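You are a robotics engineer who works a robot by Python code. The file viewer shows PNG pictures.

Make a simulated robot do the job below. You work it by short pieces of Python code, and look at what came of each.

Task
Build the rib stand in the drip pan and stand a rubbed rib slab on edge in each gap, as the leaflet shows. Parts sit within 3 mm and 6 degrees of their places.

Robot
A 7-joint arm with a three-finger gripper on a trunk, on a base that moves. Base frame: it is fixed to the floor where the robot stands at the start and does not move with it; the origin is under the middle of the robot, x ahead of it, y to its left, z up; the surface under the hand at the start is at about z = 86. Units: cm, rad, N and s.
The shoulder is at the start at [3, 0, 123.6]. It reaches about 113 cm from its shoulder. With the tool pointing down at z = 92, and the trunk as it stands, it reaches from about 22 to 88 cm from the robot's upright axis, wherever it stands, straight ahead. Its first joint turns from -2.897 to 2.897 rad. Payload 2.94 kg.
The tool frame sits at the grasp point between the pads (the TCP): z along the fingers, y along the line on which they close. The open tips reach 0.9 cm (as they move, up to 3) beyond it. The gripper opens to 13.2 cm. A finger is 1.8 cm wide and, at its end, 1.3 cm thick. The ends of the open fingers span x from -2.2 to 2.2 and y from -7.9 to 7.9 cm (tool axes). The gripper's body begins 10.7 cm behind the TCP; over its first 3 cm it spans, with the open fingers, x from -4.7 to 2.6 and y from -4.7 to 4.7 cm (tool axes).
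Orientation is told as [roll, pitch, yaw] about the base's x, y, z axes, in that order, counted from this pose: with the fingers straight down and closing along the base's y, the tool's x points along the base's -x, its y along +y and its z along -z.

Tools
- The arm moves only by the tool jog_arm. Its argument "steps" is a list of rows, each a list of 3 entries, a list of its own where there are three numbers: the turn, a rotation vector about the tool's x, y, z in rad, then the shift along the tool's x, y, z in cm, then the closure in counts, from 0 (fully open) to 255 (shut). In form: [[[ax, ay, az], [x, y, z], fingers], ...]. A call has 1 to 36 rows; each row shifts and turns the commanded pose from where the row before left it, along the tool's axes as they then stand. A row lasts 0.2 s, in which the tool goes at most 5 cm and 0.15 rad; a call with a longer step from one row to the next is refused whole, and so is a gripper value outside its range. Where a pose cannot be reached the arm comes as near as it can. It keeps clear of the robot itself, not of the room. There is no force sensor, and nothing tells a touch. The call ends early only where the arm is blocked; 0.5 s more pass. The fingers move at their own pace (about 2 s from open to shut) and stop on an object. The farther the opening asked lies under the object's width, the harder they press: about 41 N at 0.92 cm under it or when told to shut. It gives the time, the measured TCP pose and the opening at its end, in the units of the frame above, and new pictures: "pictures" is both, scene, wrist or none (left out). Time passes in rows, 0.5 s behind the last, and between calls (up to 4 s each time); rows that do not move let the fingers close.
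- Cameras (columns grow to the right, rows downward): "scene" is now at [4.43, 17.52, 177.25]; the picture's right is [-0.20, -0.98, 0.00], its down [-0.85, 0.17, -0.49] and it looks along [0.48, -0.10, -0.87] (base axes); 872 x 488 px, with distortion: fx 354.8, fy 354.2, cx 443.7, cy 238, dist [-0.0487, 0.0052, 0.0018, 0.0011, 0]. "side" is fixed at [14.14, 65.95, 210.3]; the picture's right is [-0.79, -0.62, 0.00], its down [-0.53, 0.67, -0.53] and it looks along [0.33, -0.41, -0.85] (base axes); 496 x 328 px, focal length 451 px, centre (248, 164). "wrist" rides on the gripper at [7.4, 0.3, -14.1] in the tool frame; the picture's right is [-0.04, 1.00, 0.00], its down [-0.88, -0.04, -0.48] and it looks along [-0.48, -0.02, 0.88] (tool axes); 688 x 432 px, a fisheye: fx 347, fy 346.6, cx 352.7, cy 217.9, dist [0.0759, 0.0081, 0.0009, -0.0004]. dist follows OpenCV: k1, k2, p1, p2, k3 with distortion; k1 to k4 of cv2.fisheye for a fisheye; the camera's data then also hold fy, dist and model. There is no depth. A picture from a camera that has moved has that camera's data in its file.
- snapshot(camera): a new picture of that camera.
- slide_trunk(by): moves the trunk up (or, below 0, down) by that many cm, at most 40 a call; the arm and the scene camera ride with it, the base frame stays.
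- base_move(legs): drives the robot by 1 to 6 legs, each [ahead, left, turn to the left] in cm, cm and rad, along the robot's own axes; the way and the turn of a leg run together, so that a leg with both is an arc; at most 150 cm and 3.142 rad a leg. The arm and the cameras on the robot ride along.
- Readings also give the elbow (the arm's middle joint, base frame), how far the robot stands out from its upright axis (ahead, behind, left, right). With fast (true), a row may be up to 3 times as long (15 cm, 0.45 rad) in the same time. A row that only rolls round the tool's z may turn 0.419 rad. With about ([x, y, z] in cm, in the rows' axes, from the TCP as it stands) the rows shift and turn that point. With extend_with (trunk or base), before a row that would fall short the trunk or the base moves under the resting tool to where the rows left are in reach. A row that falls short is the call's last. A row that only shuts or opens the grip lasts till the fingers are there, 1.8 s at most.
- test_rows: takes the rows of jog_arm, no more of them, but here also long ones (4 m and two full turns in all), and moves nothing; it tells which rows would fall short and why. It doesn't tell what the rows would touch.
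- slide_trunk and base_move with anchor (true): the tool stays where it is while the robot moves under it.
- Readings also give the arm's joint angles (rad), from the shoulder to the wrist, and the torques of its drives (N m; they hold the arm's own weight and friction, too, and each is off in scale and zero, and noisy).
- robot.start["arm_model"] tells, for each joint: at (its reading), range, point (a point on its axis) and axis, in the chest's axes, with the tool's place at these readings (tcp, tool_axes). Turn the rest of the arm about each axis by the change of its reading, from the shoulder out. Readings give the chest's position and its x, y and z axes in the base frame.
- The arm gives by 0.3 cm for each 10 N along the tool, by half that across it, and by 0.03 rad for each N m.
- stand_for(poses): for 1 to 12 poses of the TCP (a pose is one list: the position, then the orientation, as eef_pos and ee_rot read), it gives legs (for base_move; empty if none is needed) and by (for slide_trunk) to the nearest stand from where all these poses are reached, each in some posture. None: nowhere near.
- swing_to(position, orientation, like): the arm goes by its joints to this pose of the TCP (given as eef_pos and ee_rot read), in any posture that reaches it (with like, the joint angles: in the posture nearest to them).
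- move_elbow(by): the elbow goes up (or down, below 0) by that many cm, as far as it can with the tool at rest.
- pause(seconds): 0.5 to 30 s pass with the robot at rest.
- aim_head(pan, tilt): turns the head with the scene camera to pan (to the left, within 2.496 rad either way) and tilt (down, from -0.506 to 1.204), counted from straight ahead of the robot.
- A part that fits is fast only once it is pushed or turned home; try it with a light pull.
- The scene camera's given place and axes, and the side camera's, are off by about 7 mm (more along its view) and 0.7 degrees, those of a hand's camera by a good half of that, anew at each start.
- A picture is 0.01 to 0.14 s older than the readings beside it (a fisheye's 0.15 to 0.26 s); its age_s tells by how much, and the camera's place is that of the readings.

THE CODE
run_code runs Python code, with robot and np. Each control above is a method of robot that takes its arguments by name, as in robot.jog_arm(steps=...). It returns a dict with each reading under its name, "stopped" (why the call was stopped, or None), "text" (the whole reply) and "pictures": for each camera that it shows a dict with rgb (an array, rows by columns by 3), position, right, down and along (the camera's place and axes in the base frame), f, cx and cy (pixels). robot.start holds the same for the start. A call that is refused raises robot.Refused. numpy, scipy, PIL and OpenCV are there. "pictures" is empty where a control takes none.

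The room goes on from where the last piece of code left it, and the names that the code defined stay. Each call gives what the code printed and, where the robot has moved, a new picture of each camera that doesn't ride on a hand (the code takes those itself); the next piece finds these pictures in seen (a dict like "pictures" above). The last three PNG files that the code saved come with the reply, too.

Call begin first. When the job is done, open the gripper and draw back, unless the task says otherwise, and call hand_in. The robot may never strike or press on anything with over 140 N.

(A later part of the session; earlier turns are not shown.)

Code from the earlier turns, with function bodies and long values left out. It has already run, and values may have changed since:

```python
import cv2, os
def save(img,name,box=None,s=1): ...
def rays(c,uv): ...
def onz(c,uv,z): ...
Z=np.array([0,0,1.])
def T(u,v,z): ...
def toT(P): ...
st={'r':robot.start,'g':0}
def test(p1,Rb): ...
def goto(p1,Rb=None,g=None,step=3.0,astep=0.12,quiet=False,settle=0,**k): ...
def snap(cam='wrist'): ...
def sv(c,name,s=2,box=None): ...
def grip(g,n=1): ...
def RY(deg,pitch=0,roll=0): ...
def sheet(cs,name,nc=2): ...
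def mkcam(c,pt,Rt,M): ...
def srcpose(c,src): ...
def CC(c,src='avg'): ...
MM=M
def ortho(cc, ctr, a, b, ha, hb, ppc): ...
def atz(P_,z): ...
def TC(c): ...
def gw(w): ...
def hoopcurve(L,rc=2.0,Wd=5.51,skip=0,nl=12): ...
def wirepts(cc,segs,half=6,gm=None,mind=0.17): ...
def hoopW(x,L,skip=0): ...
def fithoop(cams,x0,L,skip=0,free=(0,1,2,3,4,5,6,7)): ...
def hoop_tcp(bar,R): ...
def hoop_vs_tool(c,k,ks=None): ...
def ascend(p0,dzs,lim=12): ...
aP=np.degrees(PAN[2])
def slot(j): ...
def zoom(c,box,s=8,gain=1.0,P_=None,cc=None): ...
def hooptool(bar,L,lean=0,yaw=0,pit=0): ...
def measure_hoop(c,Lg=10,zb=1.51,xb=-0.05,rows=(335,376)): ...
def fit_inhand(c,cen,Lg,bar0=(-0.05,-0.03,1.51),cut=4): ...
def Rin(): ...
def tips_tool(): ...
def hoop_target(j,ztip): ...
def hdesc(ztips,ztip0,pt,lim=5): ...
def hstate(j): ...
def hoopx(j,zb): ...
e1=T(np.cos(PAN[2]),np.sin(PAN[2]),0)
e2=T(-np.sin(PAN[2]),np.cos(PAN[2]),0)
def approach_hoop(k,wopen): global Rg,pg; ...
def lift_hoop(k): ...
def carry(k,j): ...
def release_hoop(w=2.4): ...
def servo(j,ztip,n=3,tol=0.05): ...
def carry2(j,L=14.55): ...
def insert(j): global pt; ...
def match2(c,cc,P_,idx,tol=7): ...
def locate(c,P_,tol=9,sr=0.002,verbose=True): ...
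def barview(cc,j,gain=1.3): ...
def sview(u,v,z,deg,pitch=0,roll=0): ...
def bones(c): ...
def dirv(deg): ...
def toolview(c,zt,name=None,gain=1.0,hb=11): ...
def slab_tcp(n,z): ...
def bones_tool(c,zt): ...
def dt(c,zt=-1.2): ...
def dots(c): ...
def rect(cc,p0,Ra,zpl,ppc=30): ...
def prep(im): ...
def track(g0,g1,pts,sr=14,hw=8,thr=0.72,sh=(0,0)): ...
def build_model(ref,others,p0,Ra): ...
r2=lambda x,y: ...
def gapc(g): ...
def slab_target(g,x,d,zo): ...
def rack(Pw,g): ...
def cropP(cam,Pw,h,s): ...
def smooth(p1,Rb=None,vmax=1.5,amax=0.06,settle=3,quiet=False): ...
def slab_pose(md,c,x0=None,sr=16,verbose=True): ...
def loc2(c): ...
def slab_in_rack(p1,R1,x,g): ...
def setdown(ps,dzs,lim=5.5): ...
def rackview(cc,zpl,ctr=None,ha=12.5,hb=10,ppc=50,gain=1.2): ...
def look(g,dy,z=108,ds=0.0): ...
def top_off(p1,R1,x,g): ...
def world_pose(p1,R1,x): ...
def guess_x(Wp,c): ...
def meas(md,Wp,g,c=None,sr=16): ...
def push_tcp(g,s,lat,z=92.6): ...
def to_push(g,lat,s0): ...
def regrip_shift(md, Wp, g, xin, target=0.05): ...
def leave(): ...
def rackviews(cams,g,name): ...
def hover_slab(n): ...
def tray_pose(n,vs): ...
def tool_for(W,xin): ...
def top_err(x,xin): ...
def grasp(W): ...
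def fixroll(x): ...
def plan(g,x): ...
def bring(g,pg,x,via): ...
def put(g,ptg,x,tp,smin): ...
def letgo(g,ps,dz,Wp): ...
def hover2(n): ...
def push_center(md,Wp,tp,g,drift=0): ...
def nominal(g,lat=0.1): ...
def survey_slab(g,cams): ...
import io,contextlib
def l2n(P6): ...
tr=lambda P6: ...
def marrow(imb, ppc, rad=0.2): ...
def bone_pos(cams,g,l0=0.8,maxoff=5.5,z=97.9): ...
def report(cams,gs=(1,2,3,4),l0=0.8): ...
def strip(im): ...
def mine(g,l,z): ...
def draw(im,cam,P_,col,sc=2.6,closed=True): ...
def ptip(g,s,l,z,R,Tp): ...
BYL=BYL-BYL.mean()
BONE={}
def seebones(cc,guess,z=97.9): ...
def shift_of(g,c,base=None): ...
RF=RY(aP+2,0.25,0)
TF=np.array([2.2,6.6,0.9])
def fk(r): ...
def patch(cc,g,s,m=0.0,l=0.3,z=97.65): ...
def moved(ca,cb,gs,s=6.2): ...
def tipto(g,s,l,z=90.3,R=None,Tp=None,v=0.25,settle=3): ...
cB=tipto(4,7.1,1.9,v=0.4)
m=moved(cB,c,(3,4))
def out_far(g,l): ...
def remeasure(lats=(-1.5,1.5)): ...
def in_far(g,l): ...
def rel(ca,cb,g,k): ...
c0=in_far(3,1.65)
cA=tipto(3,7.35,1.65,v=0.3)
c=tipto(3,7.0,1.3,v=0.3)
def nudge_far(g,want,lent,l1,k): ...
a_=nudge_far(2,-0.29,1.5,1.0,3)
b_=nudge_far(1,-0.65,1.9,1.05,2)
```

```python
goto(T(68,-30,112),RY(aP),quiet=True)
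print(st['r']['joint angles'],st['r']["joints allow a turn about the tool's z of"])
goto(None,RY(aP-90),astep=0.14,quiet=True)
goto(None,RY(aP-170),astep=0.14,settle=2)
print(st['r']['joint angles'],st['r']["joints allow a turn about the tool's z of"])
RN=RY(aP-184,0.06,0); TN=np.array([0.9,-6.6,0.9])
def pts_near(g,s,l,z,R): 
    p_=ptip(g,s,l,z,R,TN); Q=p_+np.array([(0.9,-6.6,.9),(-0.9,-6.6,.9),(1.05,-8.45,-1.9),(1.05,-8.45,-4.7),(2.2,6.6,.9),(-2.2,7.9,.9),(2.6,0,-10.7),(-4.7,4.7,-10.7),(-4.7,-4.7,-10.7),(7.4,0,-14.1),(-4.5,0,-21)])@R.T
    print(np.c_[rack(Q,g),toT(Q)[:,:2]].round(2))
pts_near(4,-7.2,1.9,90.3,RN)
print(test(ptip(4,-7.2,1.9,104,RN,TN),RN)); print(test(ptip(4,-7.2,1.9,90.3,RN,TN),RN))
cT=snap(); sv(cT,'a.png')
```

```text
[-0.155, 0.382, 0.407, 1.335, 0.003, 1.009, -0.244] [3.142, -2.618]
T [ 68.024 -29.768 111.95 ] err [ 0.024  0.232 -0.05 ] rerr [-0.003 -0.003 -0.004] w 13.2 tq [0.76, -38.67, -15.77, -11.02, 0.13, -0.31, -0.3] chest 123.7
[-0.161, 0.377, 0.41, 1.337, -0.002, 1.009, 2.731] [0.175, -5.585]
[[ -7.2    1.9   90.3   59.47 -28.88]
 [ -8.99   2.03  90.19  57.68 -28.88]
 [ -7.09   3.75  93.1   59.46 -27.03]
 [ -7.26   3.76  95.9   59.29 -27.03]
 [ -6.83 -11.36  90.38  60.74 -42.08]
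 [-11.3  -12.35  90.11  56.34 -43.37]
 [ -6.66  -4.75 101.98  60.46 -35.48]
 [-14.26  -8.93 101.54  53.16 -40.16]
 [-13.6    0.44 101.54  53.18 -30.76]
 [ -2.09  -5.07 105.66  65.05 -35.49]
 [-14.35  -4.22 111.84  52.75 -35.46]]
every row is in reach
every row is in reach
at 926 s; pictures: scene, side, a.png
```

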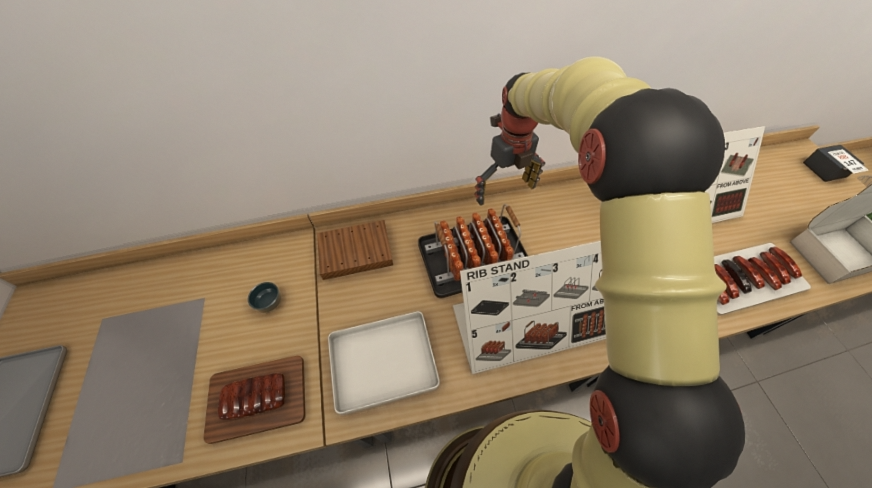

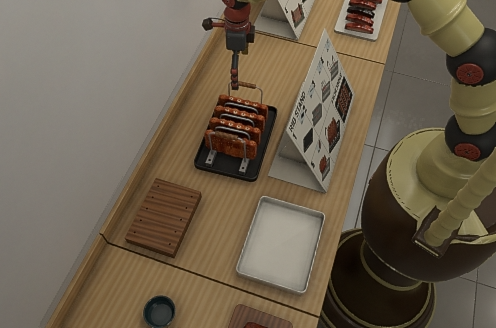

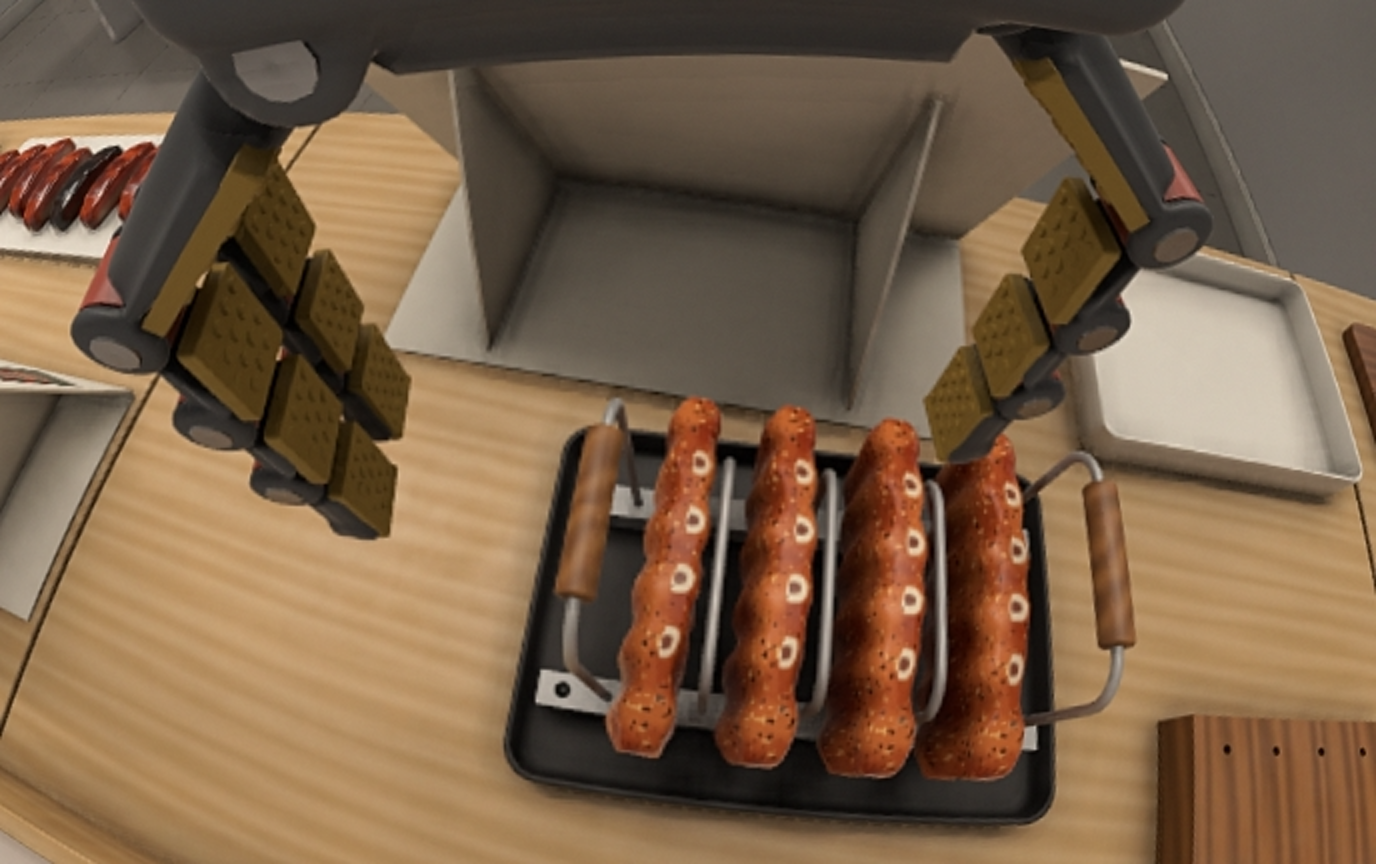

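```python
cc=CC(cT); un=lambda P2:np.array([[687-(x_-0.5)/2,431-(y_-0.5)/2] for x_,y_ in P2])
ft=onz(cc,un([(490,348),(850,408),(557,178),(857,218),(388,350)]),86.2); print(toT(ft).round(1))
for f0,f1,tp_ in((0,2,(455,70)),(1,3,(937,100))):
    n_=np.cross(ft[f1]-ft[f0],Z); d_=rays(cc,un([tp_]))[0]; t_=((ft[f0]-cc['position'])@n_)/(d_@n_); print('fin edge point',toT(cc['position']+t_*d_).round(1))
print(shift_of(4,cT)[2])
smooth(ptip(4,-7.3,1.95,104.5,RN,TN),RN,vmax=2,settle=2)
print(st['r']['joint angles'])
smooth(ptip(4,-7.3,1.95,99.0,RN,TN),RN,vmax=1.2,settle=4)
c=snap(); cc=CC(c); o=seebones(cc,BONE); ref=np.nanmedian(np.vstack([o[k]-BONE[k] for k in (3,4)]),0); print('ref',ref,[o[k]-BONE[k] for k in (3,4)])
pt_,Rt_=srcpose(c,'avg'); print('tip',rack((pt_+Rt_@TN)[None],4)[0]-np.r_[ref,0])
sv(c,'a.png'); print(toT(fk(st['r'])).round(1))
```

```text
[[ 50.9 -46.1  86.2]
 [ 51.  -20.8  86.2]
 [ 33.1 -46.2  86.2]
 [ 32.9 -21.   86.2]
 [ 52.3 -53.7  86.2]]
fin edge point [ 45.  -46.1 104.9]
fin edge point [ 44.6 -20.8 106.2]
 ref [-0.075  0.075] n 4 moved lat [-0.05   0.     0.017  0.033] s -0.04
[-0.075  0.075]
T [ 58.663 -35.302 105.26 ] err [ 0.261  0.133 -0.084] rerr [0.001 0.001 0.005] w 13.2 tq [0.22, -32.74, -14.82, -9.35, 0.13, -0.47, -0.23]
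[-0.026, 0.209, 0.557, 1.597, 0.031, 0.719, 2.808]
T [ 58.463 -35.329  99.76 ] err [ 0.061  0.106 -0.084] rerr [0.001 0.002 0.006] w 13.2 tq [1.13, -33.78, -14.43, -8.85, 0.18, -0.37, -0.28]
ref [-0.108  0.075] [array([[   nan,    nan],
       [-0.092,  0.108],
       [-0.108,  0.075],
       [-0.108,  0.042]]), array([[   nan,    nan],
       [-0.108,  0.108],
       [-0.108,  0.075],
       [-0.108,  0.058]])]
tip [-7.144  1.953 98.976]
[[  4.3 -18.5 105.9]
 [  4.3 -18.5 123.7]
 [ 10.1 -20.3 145.3]
 [ 29.  -26.3 156.4]
 [ 40.  -29.8 148.7]
 [ 56.8 -35.2 126.9]
 [ 57.3 -35.2 119.9]
 [ 58.5 -35.2 100.2]]
at 931 s; pictures: scene, side, a.png
```

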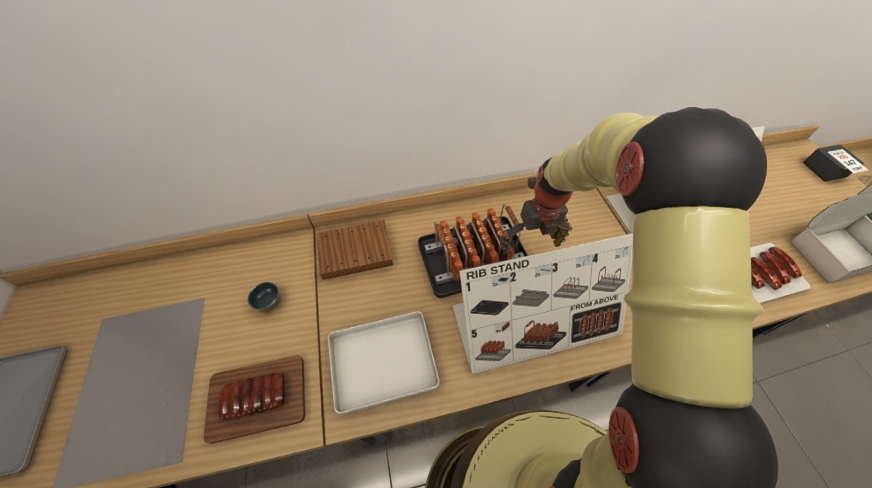

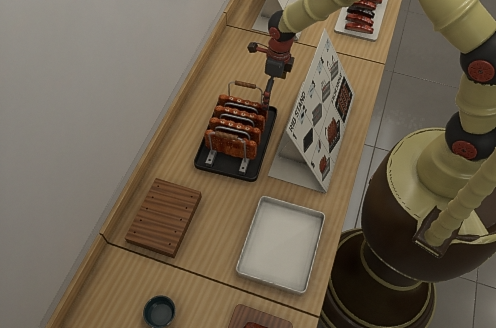

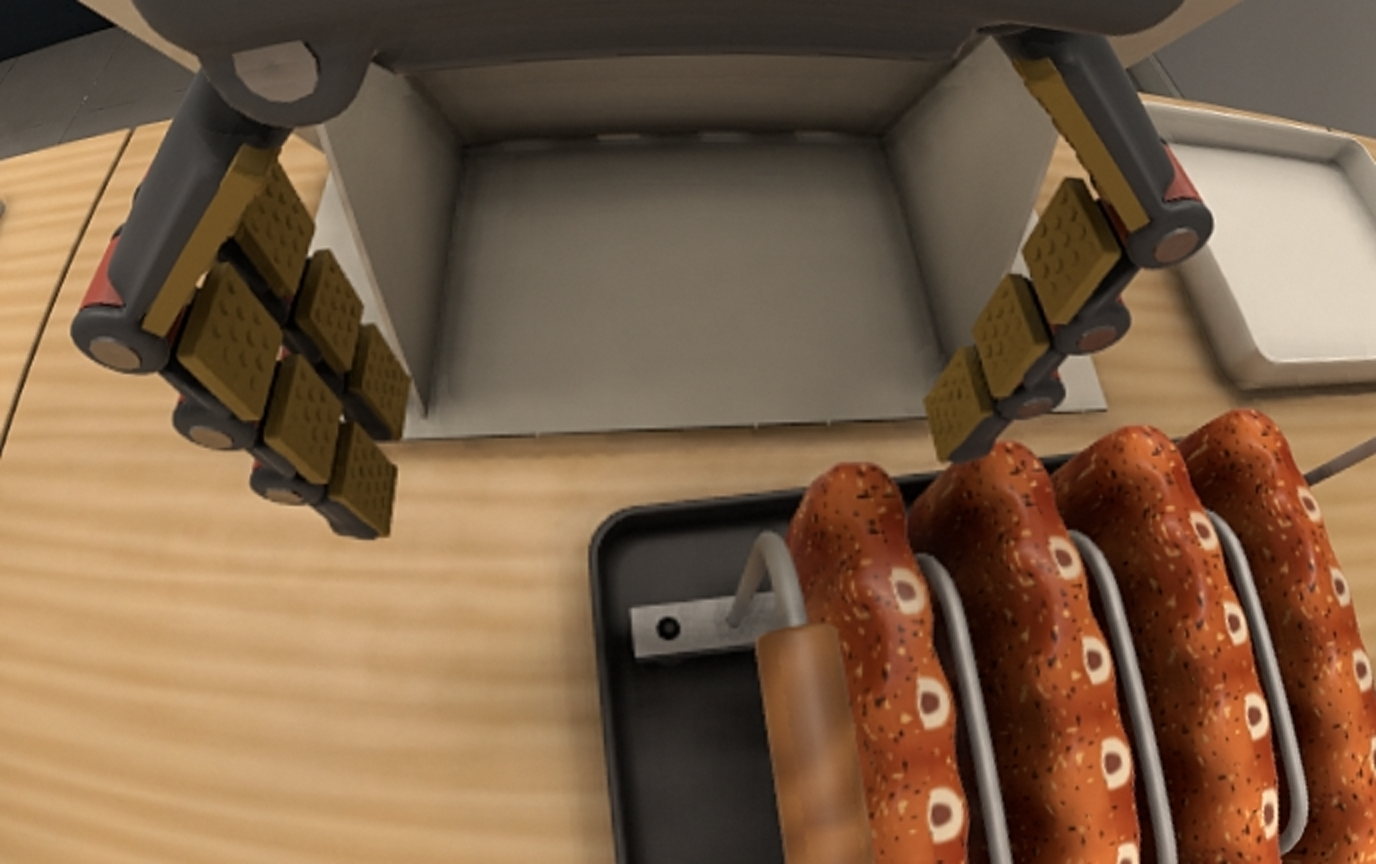

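```python
def bmove(g,k,c,base):
    o=seebones(CC(c),{j:BONE[j] for j in (g,k)}); d={j:o[j]-base[j] for j in o}; ref=np.nanmedian(d[k],0)
    print('  nb',d[k][:,1],'slab',d[g][:,1]-ref[1],'s %.2f'%np.nanmedian(d[g][:,0]-ref[0]),'tq',st['r']['joint torques'][:4]); return o,d[g][:,1]-ref[1]
import warnings; warnings.simplefilter('ignore')
c=tipto(4,-7.7,1.8,99.0,RN,TN,v=0.4)
for z in (97,95,93,91.5,90.3):
    c=tipto(4,-7.7,1.8,z,RN,TN,v=0.6,settle=2); print(z,end=''); o,d=bmove(4,3,c,BONE)
    if abs(np.nanmean(d))>0.25: break
b0=o; sv(c,'a.png')
```

```text
97  nb [  nan 0.075 0.042 0.008] slab [   nan  0.017 -0.017 -0.033] s 0.00 tq [1.35, -33.6, -14.59, -8.67]
95  nb [   nan  0.075  0.025 -0.008] slab [  nan   nan 0.017 0.   ] s -0.01 tq [1.1, -35.46, -14.52, -7.4]
93  nb [  nan 0.258 0.192 0.142] slab [   nan    nan -0.05  -0.083] s -0.01 tq [0.81, -35.59, -14.22, -8.17]
91.5  nb [  nan   nan 0.125 0.092] slab [nan nan nan nan] s nan tq [1.28, -36.38, -14.21, -7.84]
90.3  nb [  nan   nan   nan 0.125] slab [nan nan nan nan] s nan tq [1.05, -36.5, -14.48, -7.74]
at 941 s; pictures: scene, side, a.png
```

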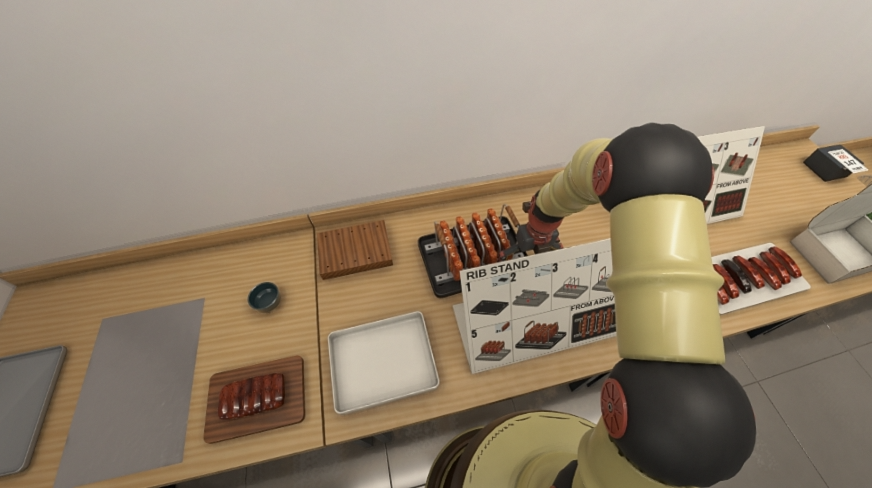

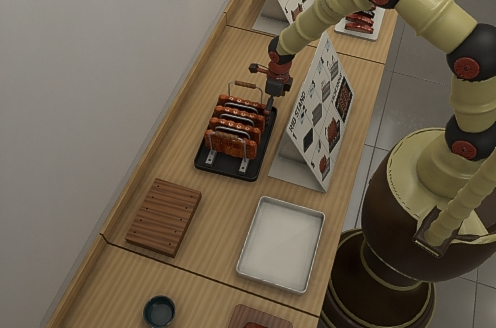

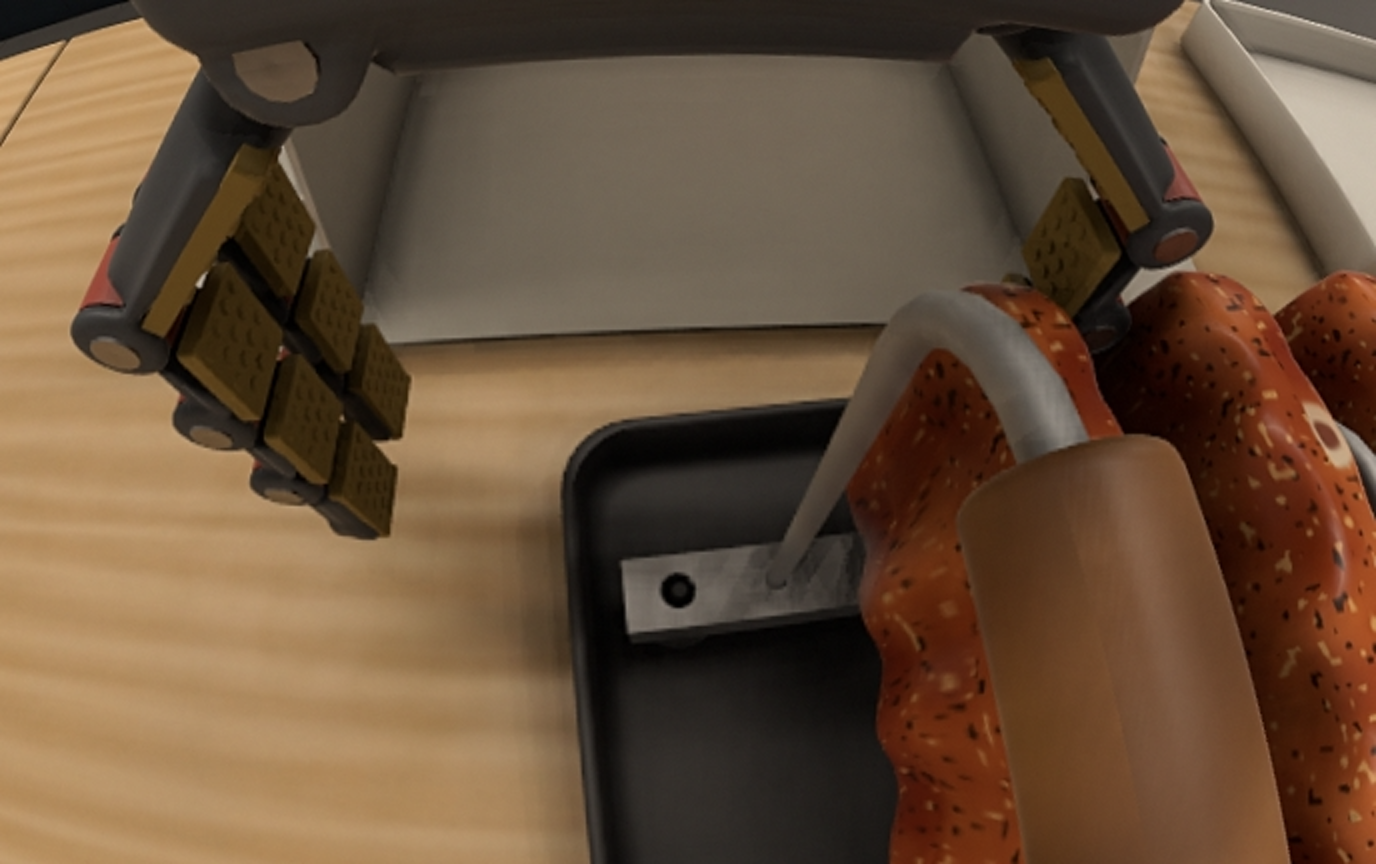

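```python
def belly(ca,cb,g):
    out=[]
    for c_ in (ca,cb):
        with contextlib.redirect_stdout(io.StringIO()): cc=mkcam(c_,*loc2(c_),MM)
        im=ortho(cc,atz(gapc(g)-4.6*e1-1.0*e2,93.2),-e2,e1,1.2,2.2,60).astype(float); red=(im[...,0]-im[...,2])>0.35*im[...,0]
        red&=im[...,0]>45
        edge=np.array([np.max(np.nonzero(r_)[0]) if r_.any() else np.nan for r_ in red]); out.append((im,edge))
    d=(out[1][1]-out[0][1])/60; print('  belly moved right by',np.nanmedian(d[:130]).round(2),np.nanmedian(d[130:]).round(2)); return np.nanmedian(d),np.hstack([o_[0] for o_ in out])
cB=c
tipto(4,-7.7,1.55,90.3,RN,TN,v=0.2,settle=0); c=tipto(4,-7.4,1.55,90.3,RN,TN,v=0.2); belly(cB,c,4)
c=tipto(4,-7.4,1.2,90.3,RN,TN,v=0.15); belly(cB,c,4)
c=tipto(4,-7.4,1.55,90.3,RN,TN,v=0.2); d,im=belly(cB,c,4)
save(np.clip(im*1.5,0,255).astype(np.uint8),'a.png',None,3)
```

```text
belly moved right by 0.03 0.02
  belly moved right by 0.23 0.22
  belly moved right by 0.2 0.22
at 946 s; pictures: scene, side, a.png
```

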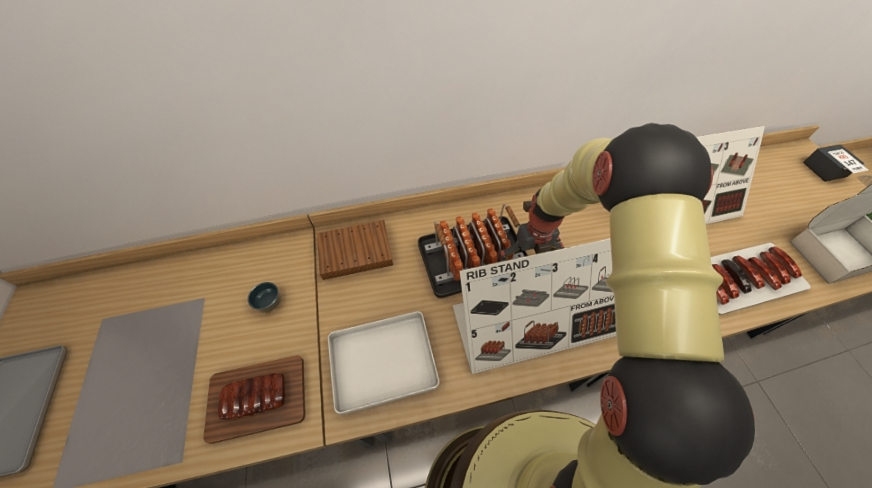

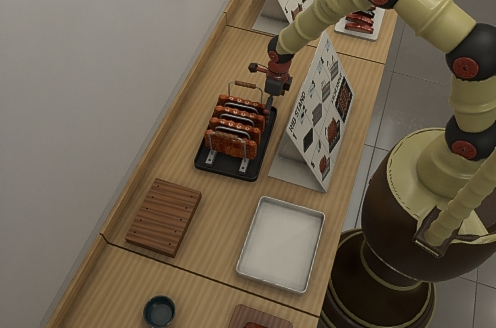

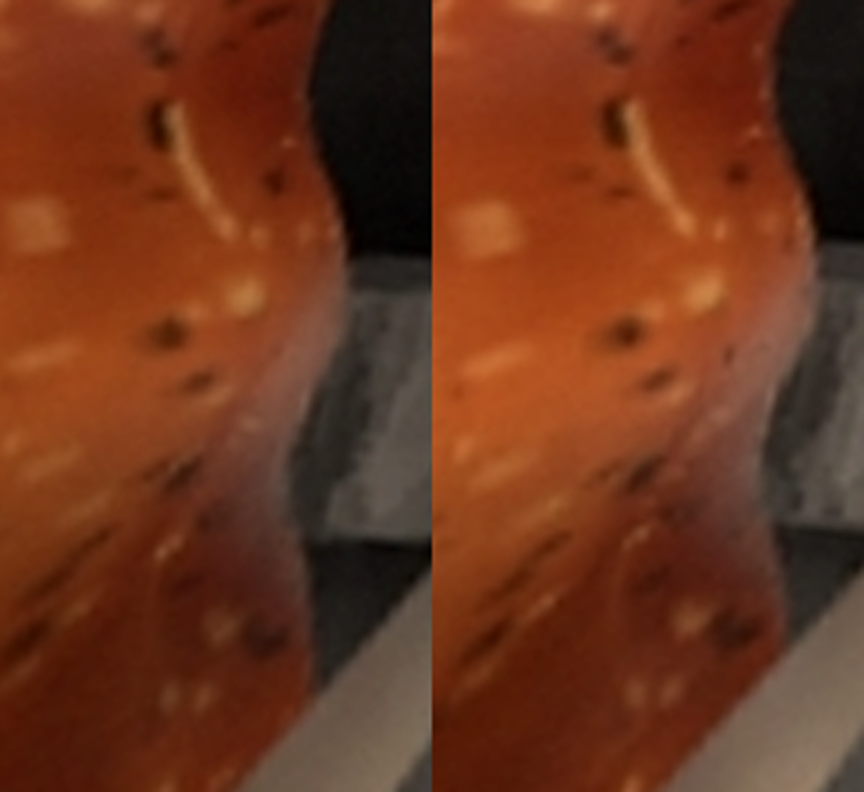

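```python
c=tipto(4,-7.4,0.98,90.3,RN,TN,v=0.15)
c=tipto(4,-7.4,1.4,90.3,RN,TN,v=0.2); d,im=belly(cB,c,4)
tipto(4,-7.6,1.6,90.3,RN,TN,v=0.3,settle=0)
c=tipto(4,-7.6,1.6,99,RN,TN,v=1.0); bmove(4,3,c,BONE); bmove(3,2,c,BONE)
c=tipto(4,-7.0,1.6,105,RN,TN,v=1.5); bmove(4,3,c,BONE); bmove(3,2,c,BONE)
sv(c,'a.png')
```

```text
belly moved right by 0.33 0.34
  nb [  nan 0.158 0.125 0.108] slab [   nan -0.15  -0.267    nan] s 0.02 tq [1.34, -33.72, -14.45, -8.37]
  nb [0.092 0.175 0.142 0.125] slab [   nan  0.025 -0.008 -0.025] s -0.02 tq [1.34, -33.72, -14.45, -8.37]
  nb [0.058 0.108 0.075 0.042] slab [   nan -0.125 -0.242    nan] s 0.01 tq [1.19, -33.39, -14.8, -9.44]
  nb [0.058 0.108 0.075 0.058] slab [-0.008  0.042  0.008 -0.025] s -0.00 tq [1.19, -33.39, -14.8, -9.44]
at 956 s; pictures: scene, side, a.png
```

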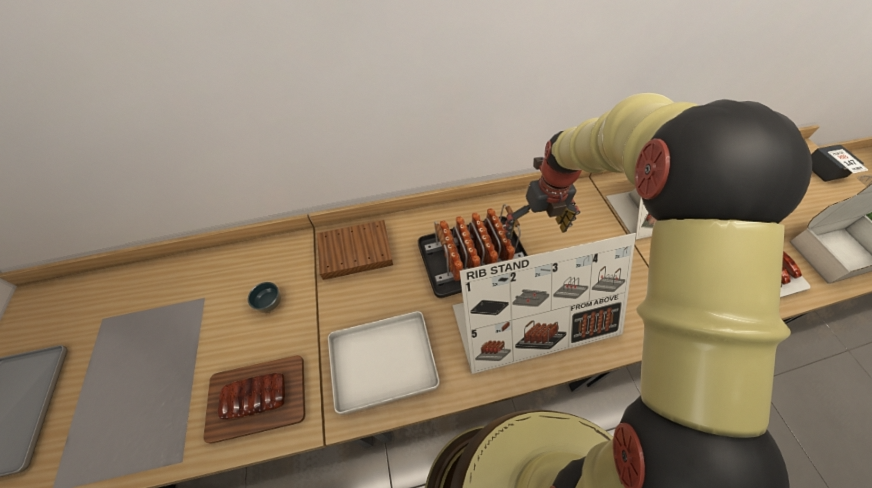

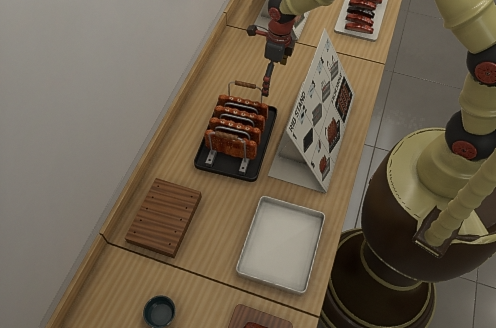

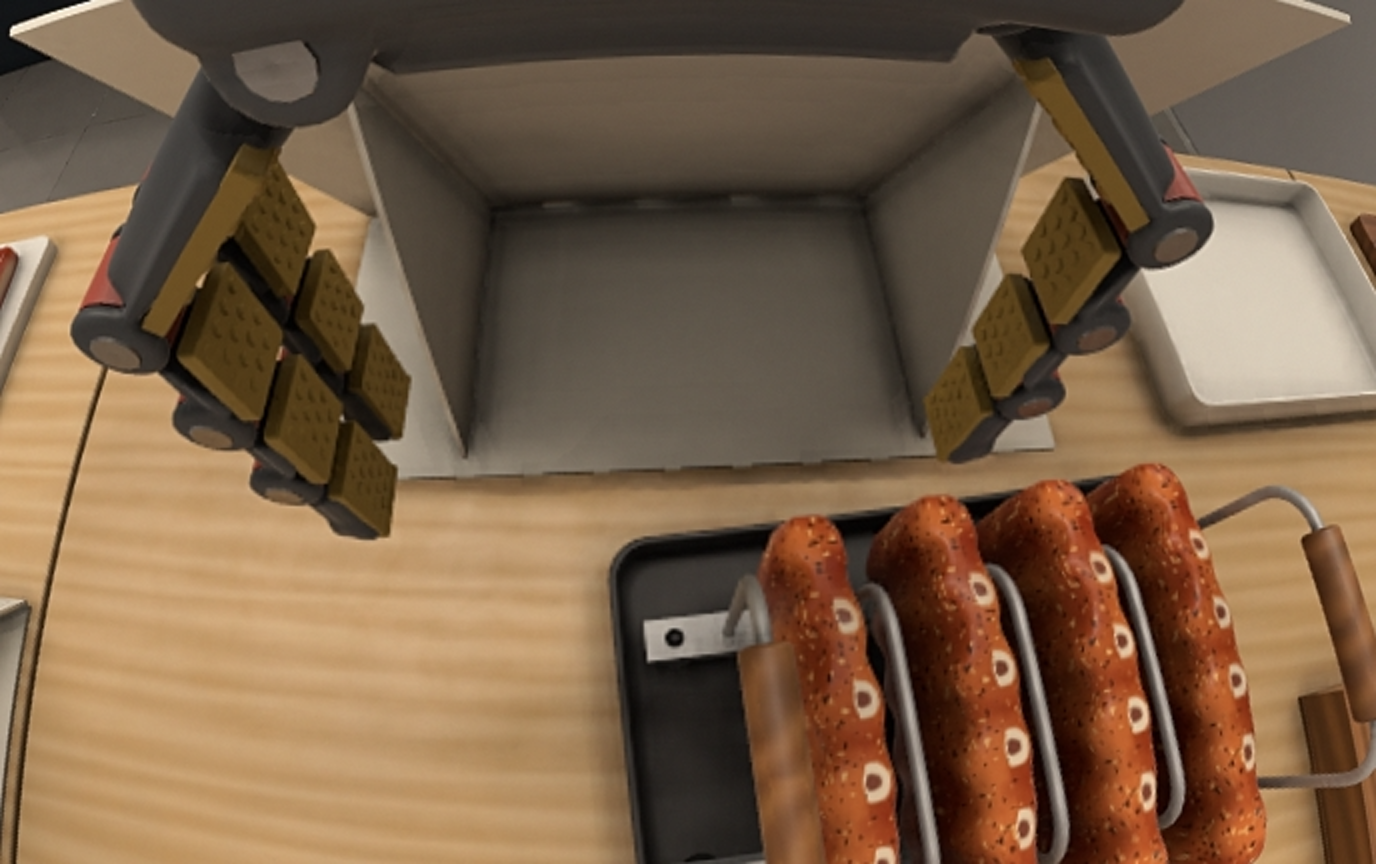

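```python
smooth(T(68,-27,112),vmax=2,settle=0,quiet=True)
goto(None,RY(aP-90),astep=0.14,quiet=True); goto(None,RY(aP),astep=0.14,quiet=True)
cams=remeasure((-2.5,0,2.5))
goto(T(68,-24,112),RY(aP),quiet=True); goto(None,RY(aP+80),astep=0.14,quiet=True)
print(grip(gw(6.5)))
RN=RY(aP+153,0.03,0); TN=np.array([0.9,-3.25,2.6])
goto(None,RY(aP+145),astep=0.14,quiet=True)
for g in (2,1):
    p_=ptip(g,-7.5,1.6,90.3,RN,TN); Q=p_+np.array([(0.9,-3.25,2.6),(1.05,-5.1,-.2),(-1.05,-5.1,-.2),(1.2,-5.45,-5.7),(2.2,3.25,2.6),(-2.35,5.1,0),(2.6,-4.7,-10.7),(-4.7,4.7,-10.7),(7.4,0,-14.1),(0,0,-21)])@RN.T
    print(np.c_[rack(Q,g),toT(Q)[:,:2]].round(2)); print(test(p_+12*Z,RN),test(p_,RN))
```

```text
gap 1 lat [0.512 0.761 0.949 0.895] off: centre 0.28 far 0.12 near 0.43 yaw -1.6 along -0.06
gap 2 lat [0.503 0.711 0.891 0.823] off: centre 0.23 far 0.12 near 0.35 yaw -1.2 along -0.00
gap 3 lat [0.456 0.594 0.774 0.659] off: centre 0.13 far 0.08 near 0.17 yaw -0.5 along -0.06
gap 4 lat [0.448 0.553 0.708 0.581] off: centre 0.08 far 0.08 near 0.08 yaw 0.0 along 0.08
6.5
[[ -7.5    1.6   90.3   58.53 -19.4 ]
 [ -6.6    3.22  93.1   59.32 -17.72]
 [ -8.47   4.17  93.04  57.39 -16.9 ]
 [ -6.46   3.54  98.61  59.45 -17.39]
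 [ -9.29  -4.78  90.34  57.17 -25.89]
 [-14.25  -4.33  92.8   52.19 -25.77]
 [ -5.68   2.3  103.65  60.3  -18.58]
 [-16.45  -2.76 103.43  49.9  -24.35]
 [ -3.63  -4.02 107.19  62.77 -24.74]
 [-10.41  -0.57 113.86  55.78 -21.75]]
every row is in reach every row is in reach
[[ -7.5    1.6   90.3   58.2  -14.5 ]
 [ -6.6    3.22  93.1   58.99 -12.82]
 [ -8.47   4.17  93.04  57.06 -12.  ]
 [ -6.46   3.54  98.61  59.11 -12.49]
 [ -9.29  -4.78  90.34  56.84 -20.98]
 [-14.25  -4.33  92.8   51.86 -20.87]
 [ -5.68   2.3  103.65  59.97 -13.67]
 [-16.45  -2.76 103.43  49.56 -19.45]
 [ -3.63  -4.02 107.19  62.44 -19.84]
 [-10.41  -0.57 113.86  55.45 -16.85]]
every row is in reach every row is in reach
at 976 s; pictures: scene, side
```

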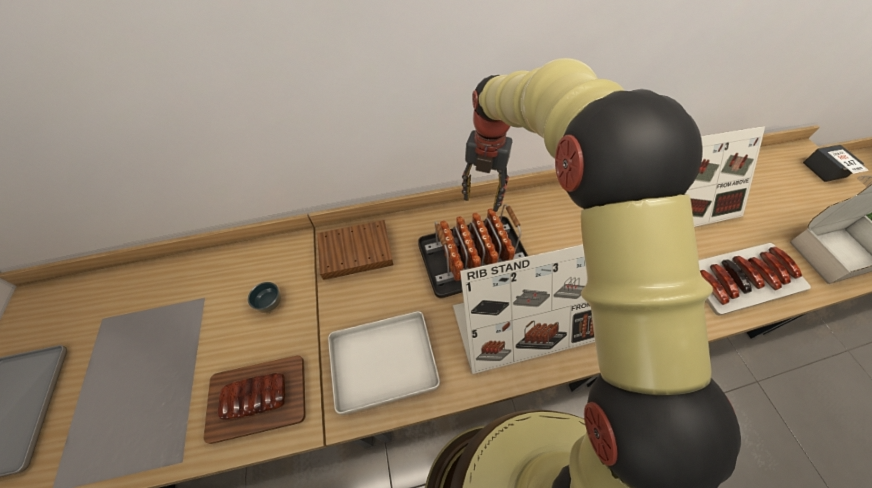

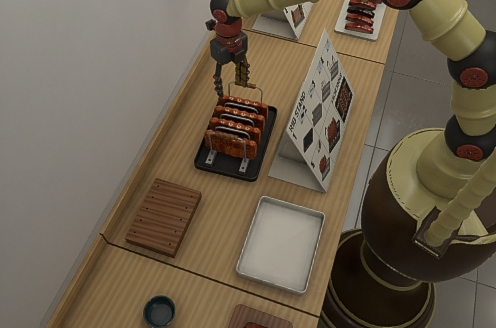

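```python
smooth(ptip(2,-7.5,1.6,104.5,RN,TN),RN,vmax=2,settle=1); print(st['r']['joint angles'])
c=tipto(2,-7.5,1.6,99.0,RN,TN,v=1.2,settle=4)
def tipnow(c,g):
    o=seebones(CC(c),BONE); ref=np.nanmedian(np.vstack([o[k]-BONE[k] for k in o if abs(k-g)<=1]),0)
    pt_,Rt_=srcpose(c,'avg'); t_=rack((pt_+Rt_@TN)[None],g)[0]-np.r_[ref,0]; print('ref',ref,'tip',t_); return t_
tipnow(c,2)
tc=TC(c); im=cv2.resize(np.rot90(c['rgb'],2).copy(),None,fx=2,fy=2,interpolation=cv2.INTER_CUBIC)
for x0,x1,y in((0.4,2.2,3.25),(-0.9,0.9,-3.25)): draw(im,tc,[(x0,y,2.6),(x1,y,2.6),(x1,y,-.2),(x0,y,-.2)],(0,255,0),2)
save(im,'a.png'); save(snap('side'),'b.png',(170,10,370,190),5)
```

```text
T [ 56.437 -21.802 107.07 ] err [ 0.079  0.2   -0.002] rerr [-0.    -0.003 -0.004] w 6.5 tq [1.41, -29.18, -13.85, -9.15, 0.23, -0.42, -0.34]
[-0.276, 0.099, 0.576, 1.693, -0.014, 0.737, -2.782]
ref [-0.075  0.008] tip [-7.307  1.647 99.033]
at 982 s; pictures: scene, side, a.png, b.png
```

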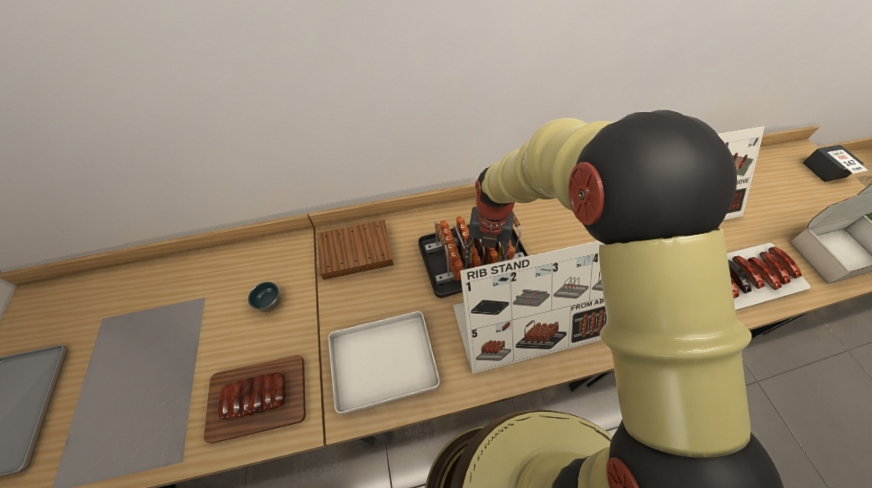

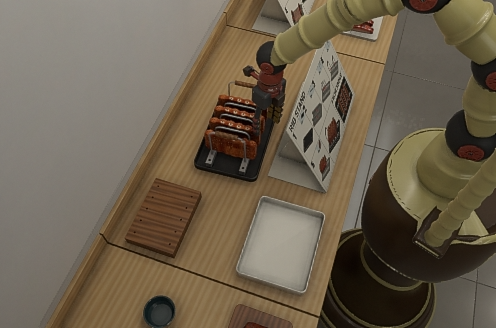

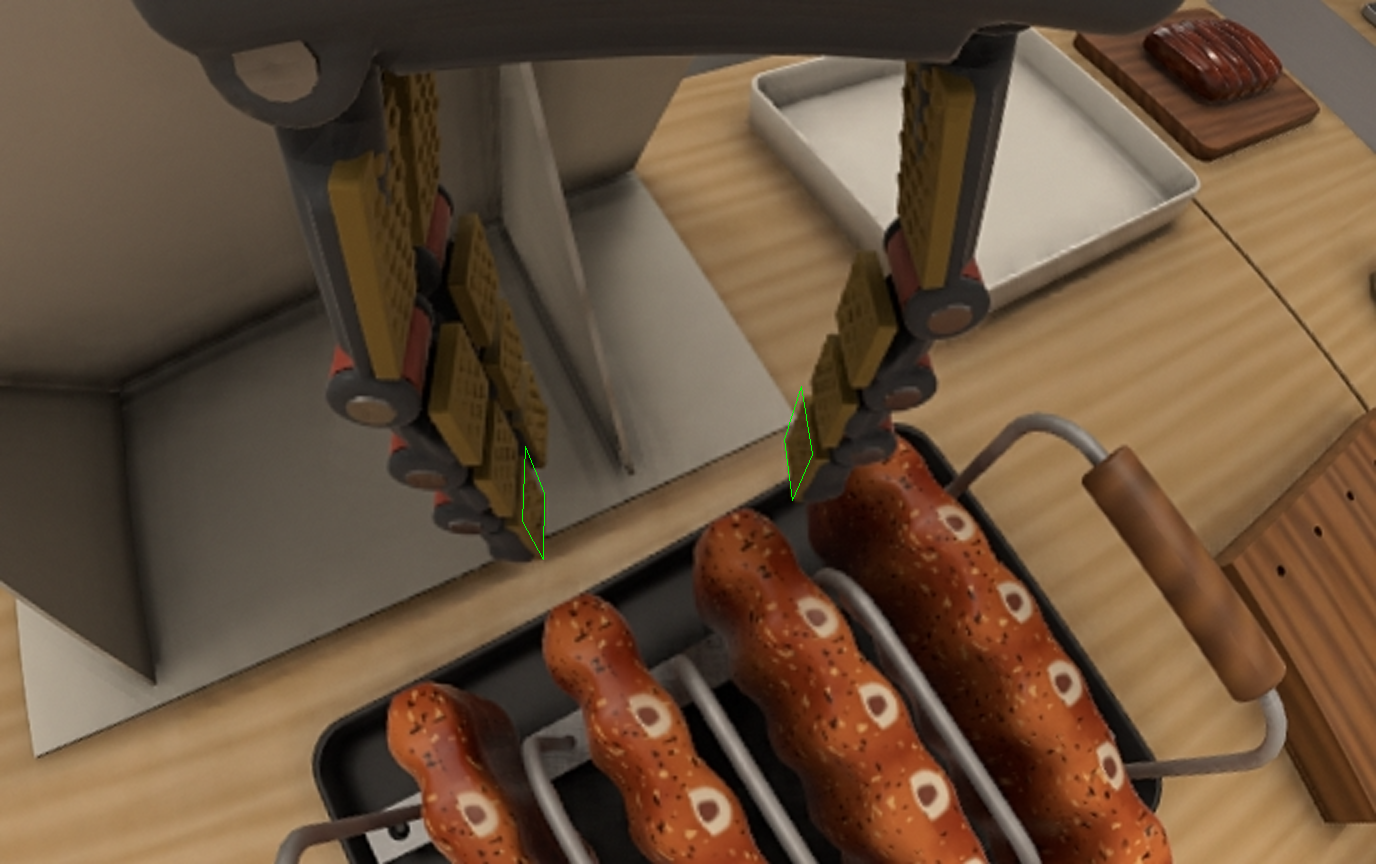

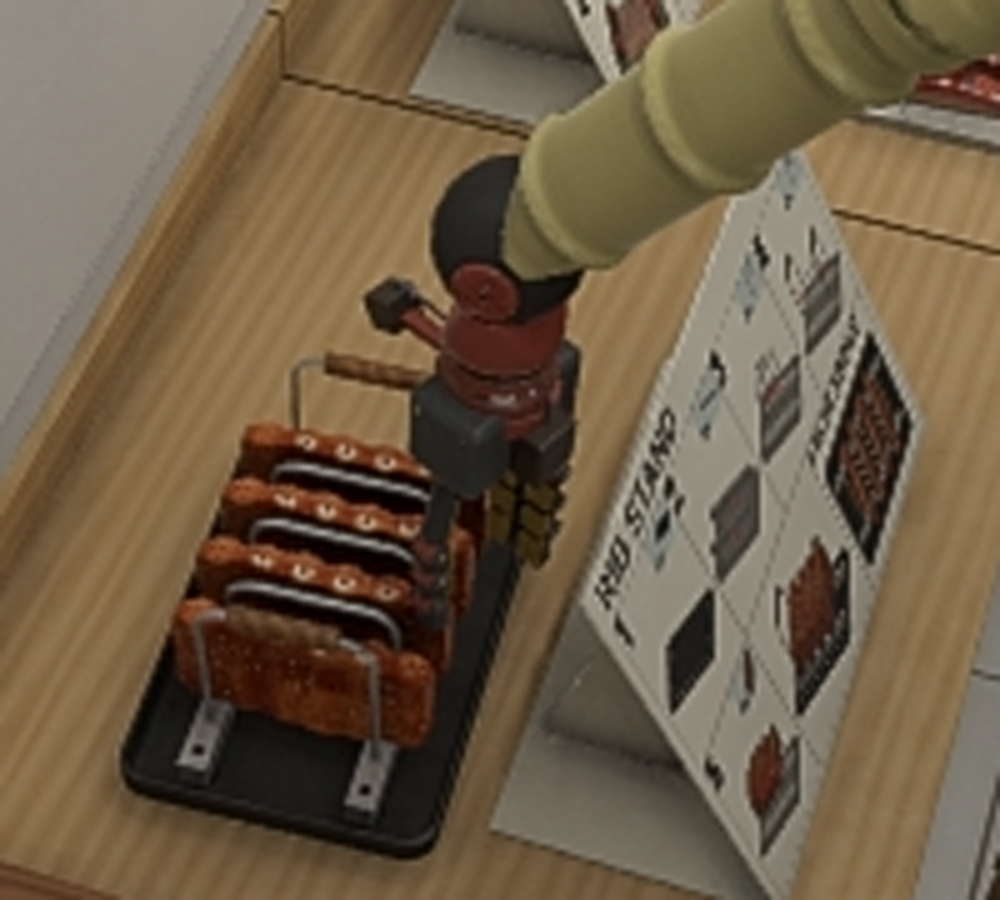

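```python
def nudge_near(g,k,want,lent,l1):
    c=tipto(g,-7.65,lent,99.0,RN,TN,v=0.4,settle=1)
    for z in (96.5,93,90.3):
        c=tipto(g,-7.65,lent,z,RN,TN,v=0.6,settle=2); print(z,end=''); o,d=bmove(g,k,c,BONE)
        if abs(np.nanmean(d))>0.25: raise RuntimeError('slab moved')
    cB=c; b0=o; l=l1
    tipto(g,-7.5,lent-0.1,90.3,RN,TN,v=0.2,settle=0)
    for it in range(3):
        tipto(g,-7.5,l,90.3,RN,TN,v=0.15); c=tipto(g,-7.5,l+0.35,90.3,RN,TN,v=0.3); print('l',round(l,2),end=''); o,d=bmove(g,k,c,b0); d=d[3]
        if np.isnan(d) or d<want+0.05: break
        l-=min(0.3,(d-want)*1.2)
    return cB,c,l
cB,c,l=nudge_near(2,3,-0.26,1.65,1.1)
sheet([cB,c],'a.png')
```

```text
96.5  nb [  nan   nan 0.025 0.042] slab [   nan  0.008 -0.008    nan] s 0.00 tq [1.47, -30.97, -14.47, -7.92]
93  nb [  nan   nan   nan 0.058] slab [ nan 0.05 0.05  nan] s 0.06 tq [1.44, -32.82, -14.44, -7.38]
90.3  nb [  nan   nan   nan 0.008] slab [  nan 0.033 0.017 0.017] s 0.02 tq [1.64, -33.49, -13.73, -7.61]
l 1.1  nb [  nan   nan   nan 0.017] slab [   nan  0.017  0.017 -0.   ] s 0.02 tq [0.78, -32.32, -14.13, -7.97]
l 0.8  nb [nan nan nan  0.] slab [   nan -0.117 -0.2   -0.3  ] s 0.03 tq [0.77, -33.28, -13.86, -7.45]
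at 997 s; pictures: scene, side, a.png
```

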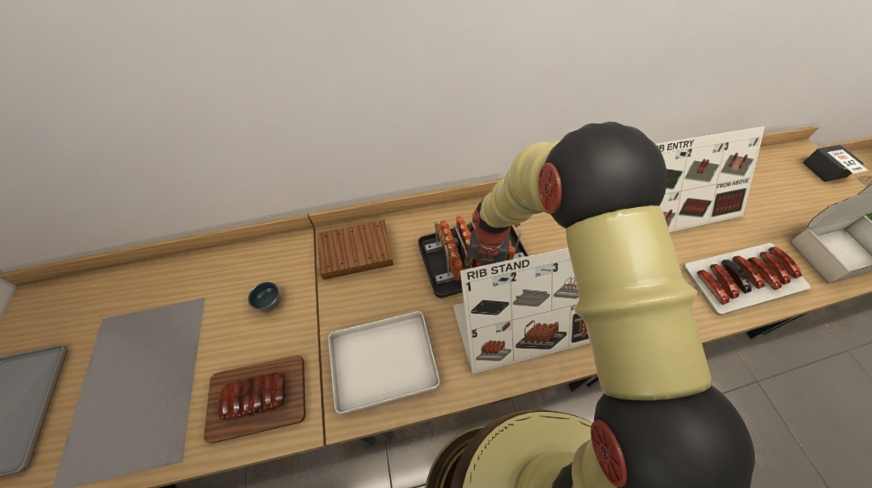

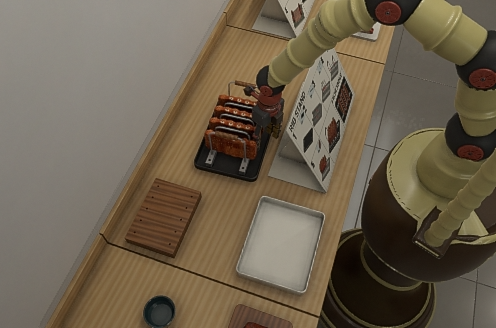

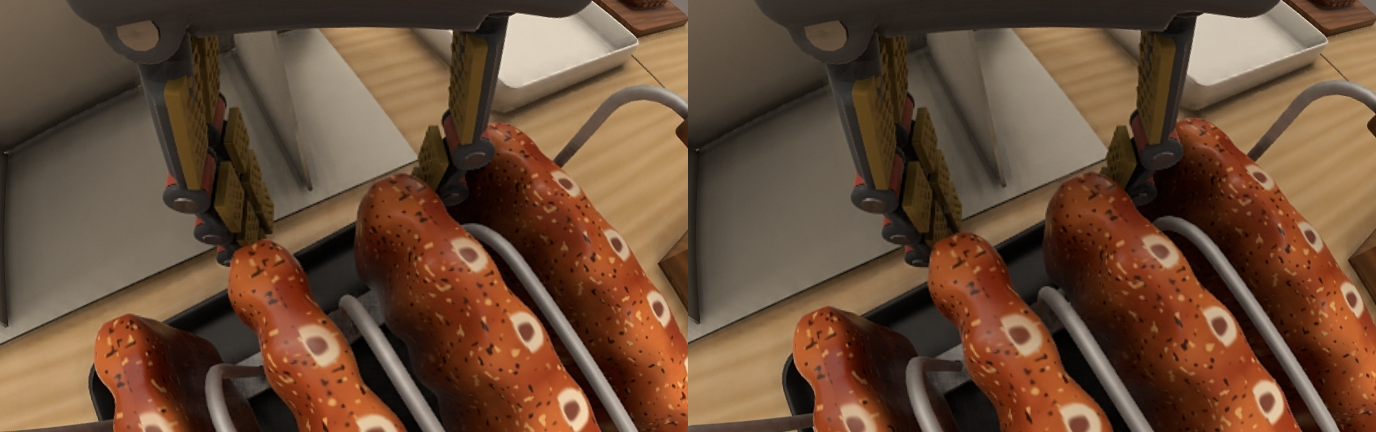

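```python
tipto(2,-7.65,1.4,90.3,RN,TN,v=0.3,settle=0)
c=tipto(2,-7.65,1.4,100,RN,TN,v=1.0); o,d=bmove(2,3,c,BONE); bmove(1,3,c,BONE)
ok=~np.isnan(d); BONE[2][:,1]+=np.polyval(np.polyfit(BONE[2][ok,0],d[ok],1),BONE[2][:,0])
c=tipto(1,-7.65,1.75,100,RN,TN,v=1.0); tipnow(c,1)
cB,c,l=nudge_near(1,2,-0.35,1.75,0.95)
sheet([cB,c],'a.png')
```

```text
nb [  nan   nan 0.025 0.042] slab [   nan -0.108 -0.192 -0.292] s 0.03 tq [1.32, -29.37, -14.24, -8.55]
  nb [  nan   nan 0.025 0.042] slab [0.058 0.058 0.058 0.058] s 0.03 tq [1.32, -29.37, -14.24, -8.55]
ref [-0.067 -0.017] tip [ -7.557   1.805 100.058]
96.5  nb [   nan    nan -0.058 -0.042] slab [  nan 0.042 0.058   nan] s 0.00 tq [1.46, -30.93, -13.75, -8.26]
93  nb [   nan    nan    nan -0.025] slab [  nan 0.083 0.1     nan] s 0.04 tq [1.38, -31.81, -13.63, -7.45]
90.3  nb [   nan    nan    nan -0.042] slab [  nan 0.067 0.067 0.05 ] s 0.00 tq [0.99, -32.67, -14.32, -7.42]
l 0.95  nb [  nan   nan   nan 0.067] slab [   nan -0.117 -0.183 -0.25 ] s 0.02 tq [1.02, -32.2, -14.24, -7.26]
l 0.83  nb [   nan    nan    nan -0.033] slab [   nan -0.133 -0.233 -0.333] s 0.05 tq [1.29, -31.69, -14.62, -7.24]
at 1020 s; pictures: scene, side, a.png
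```

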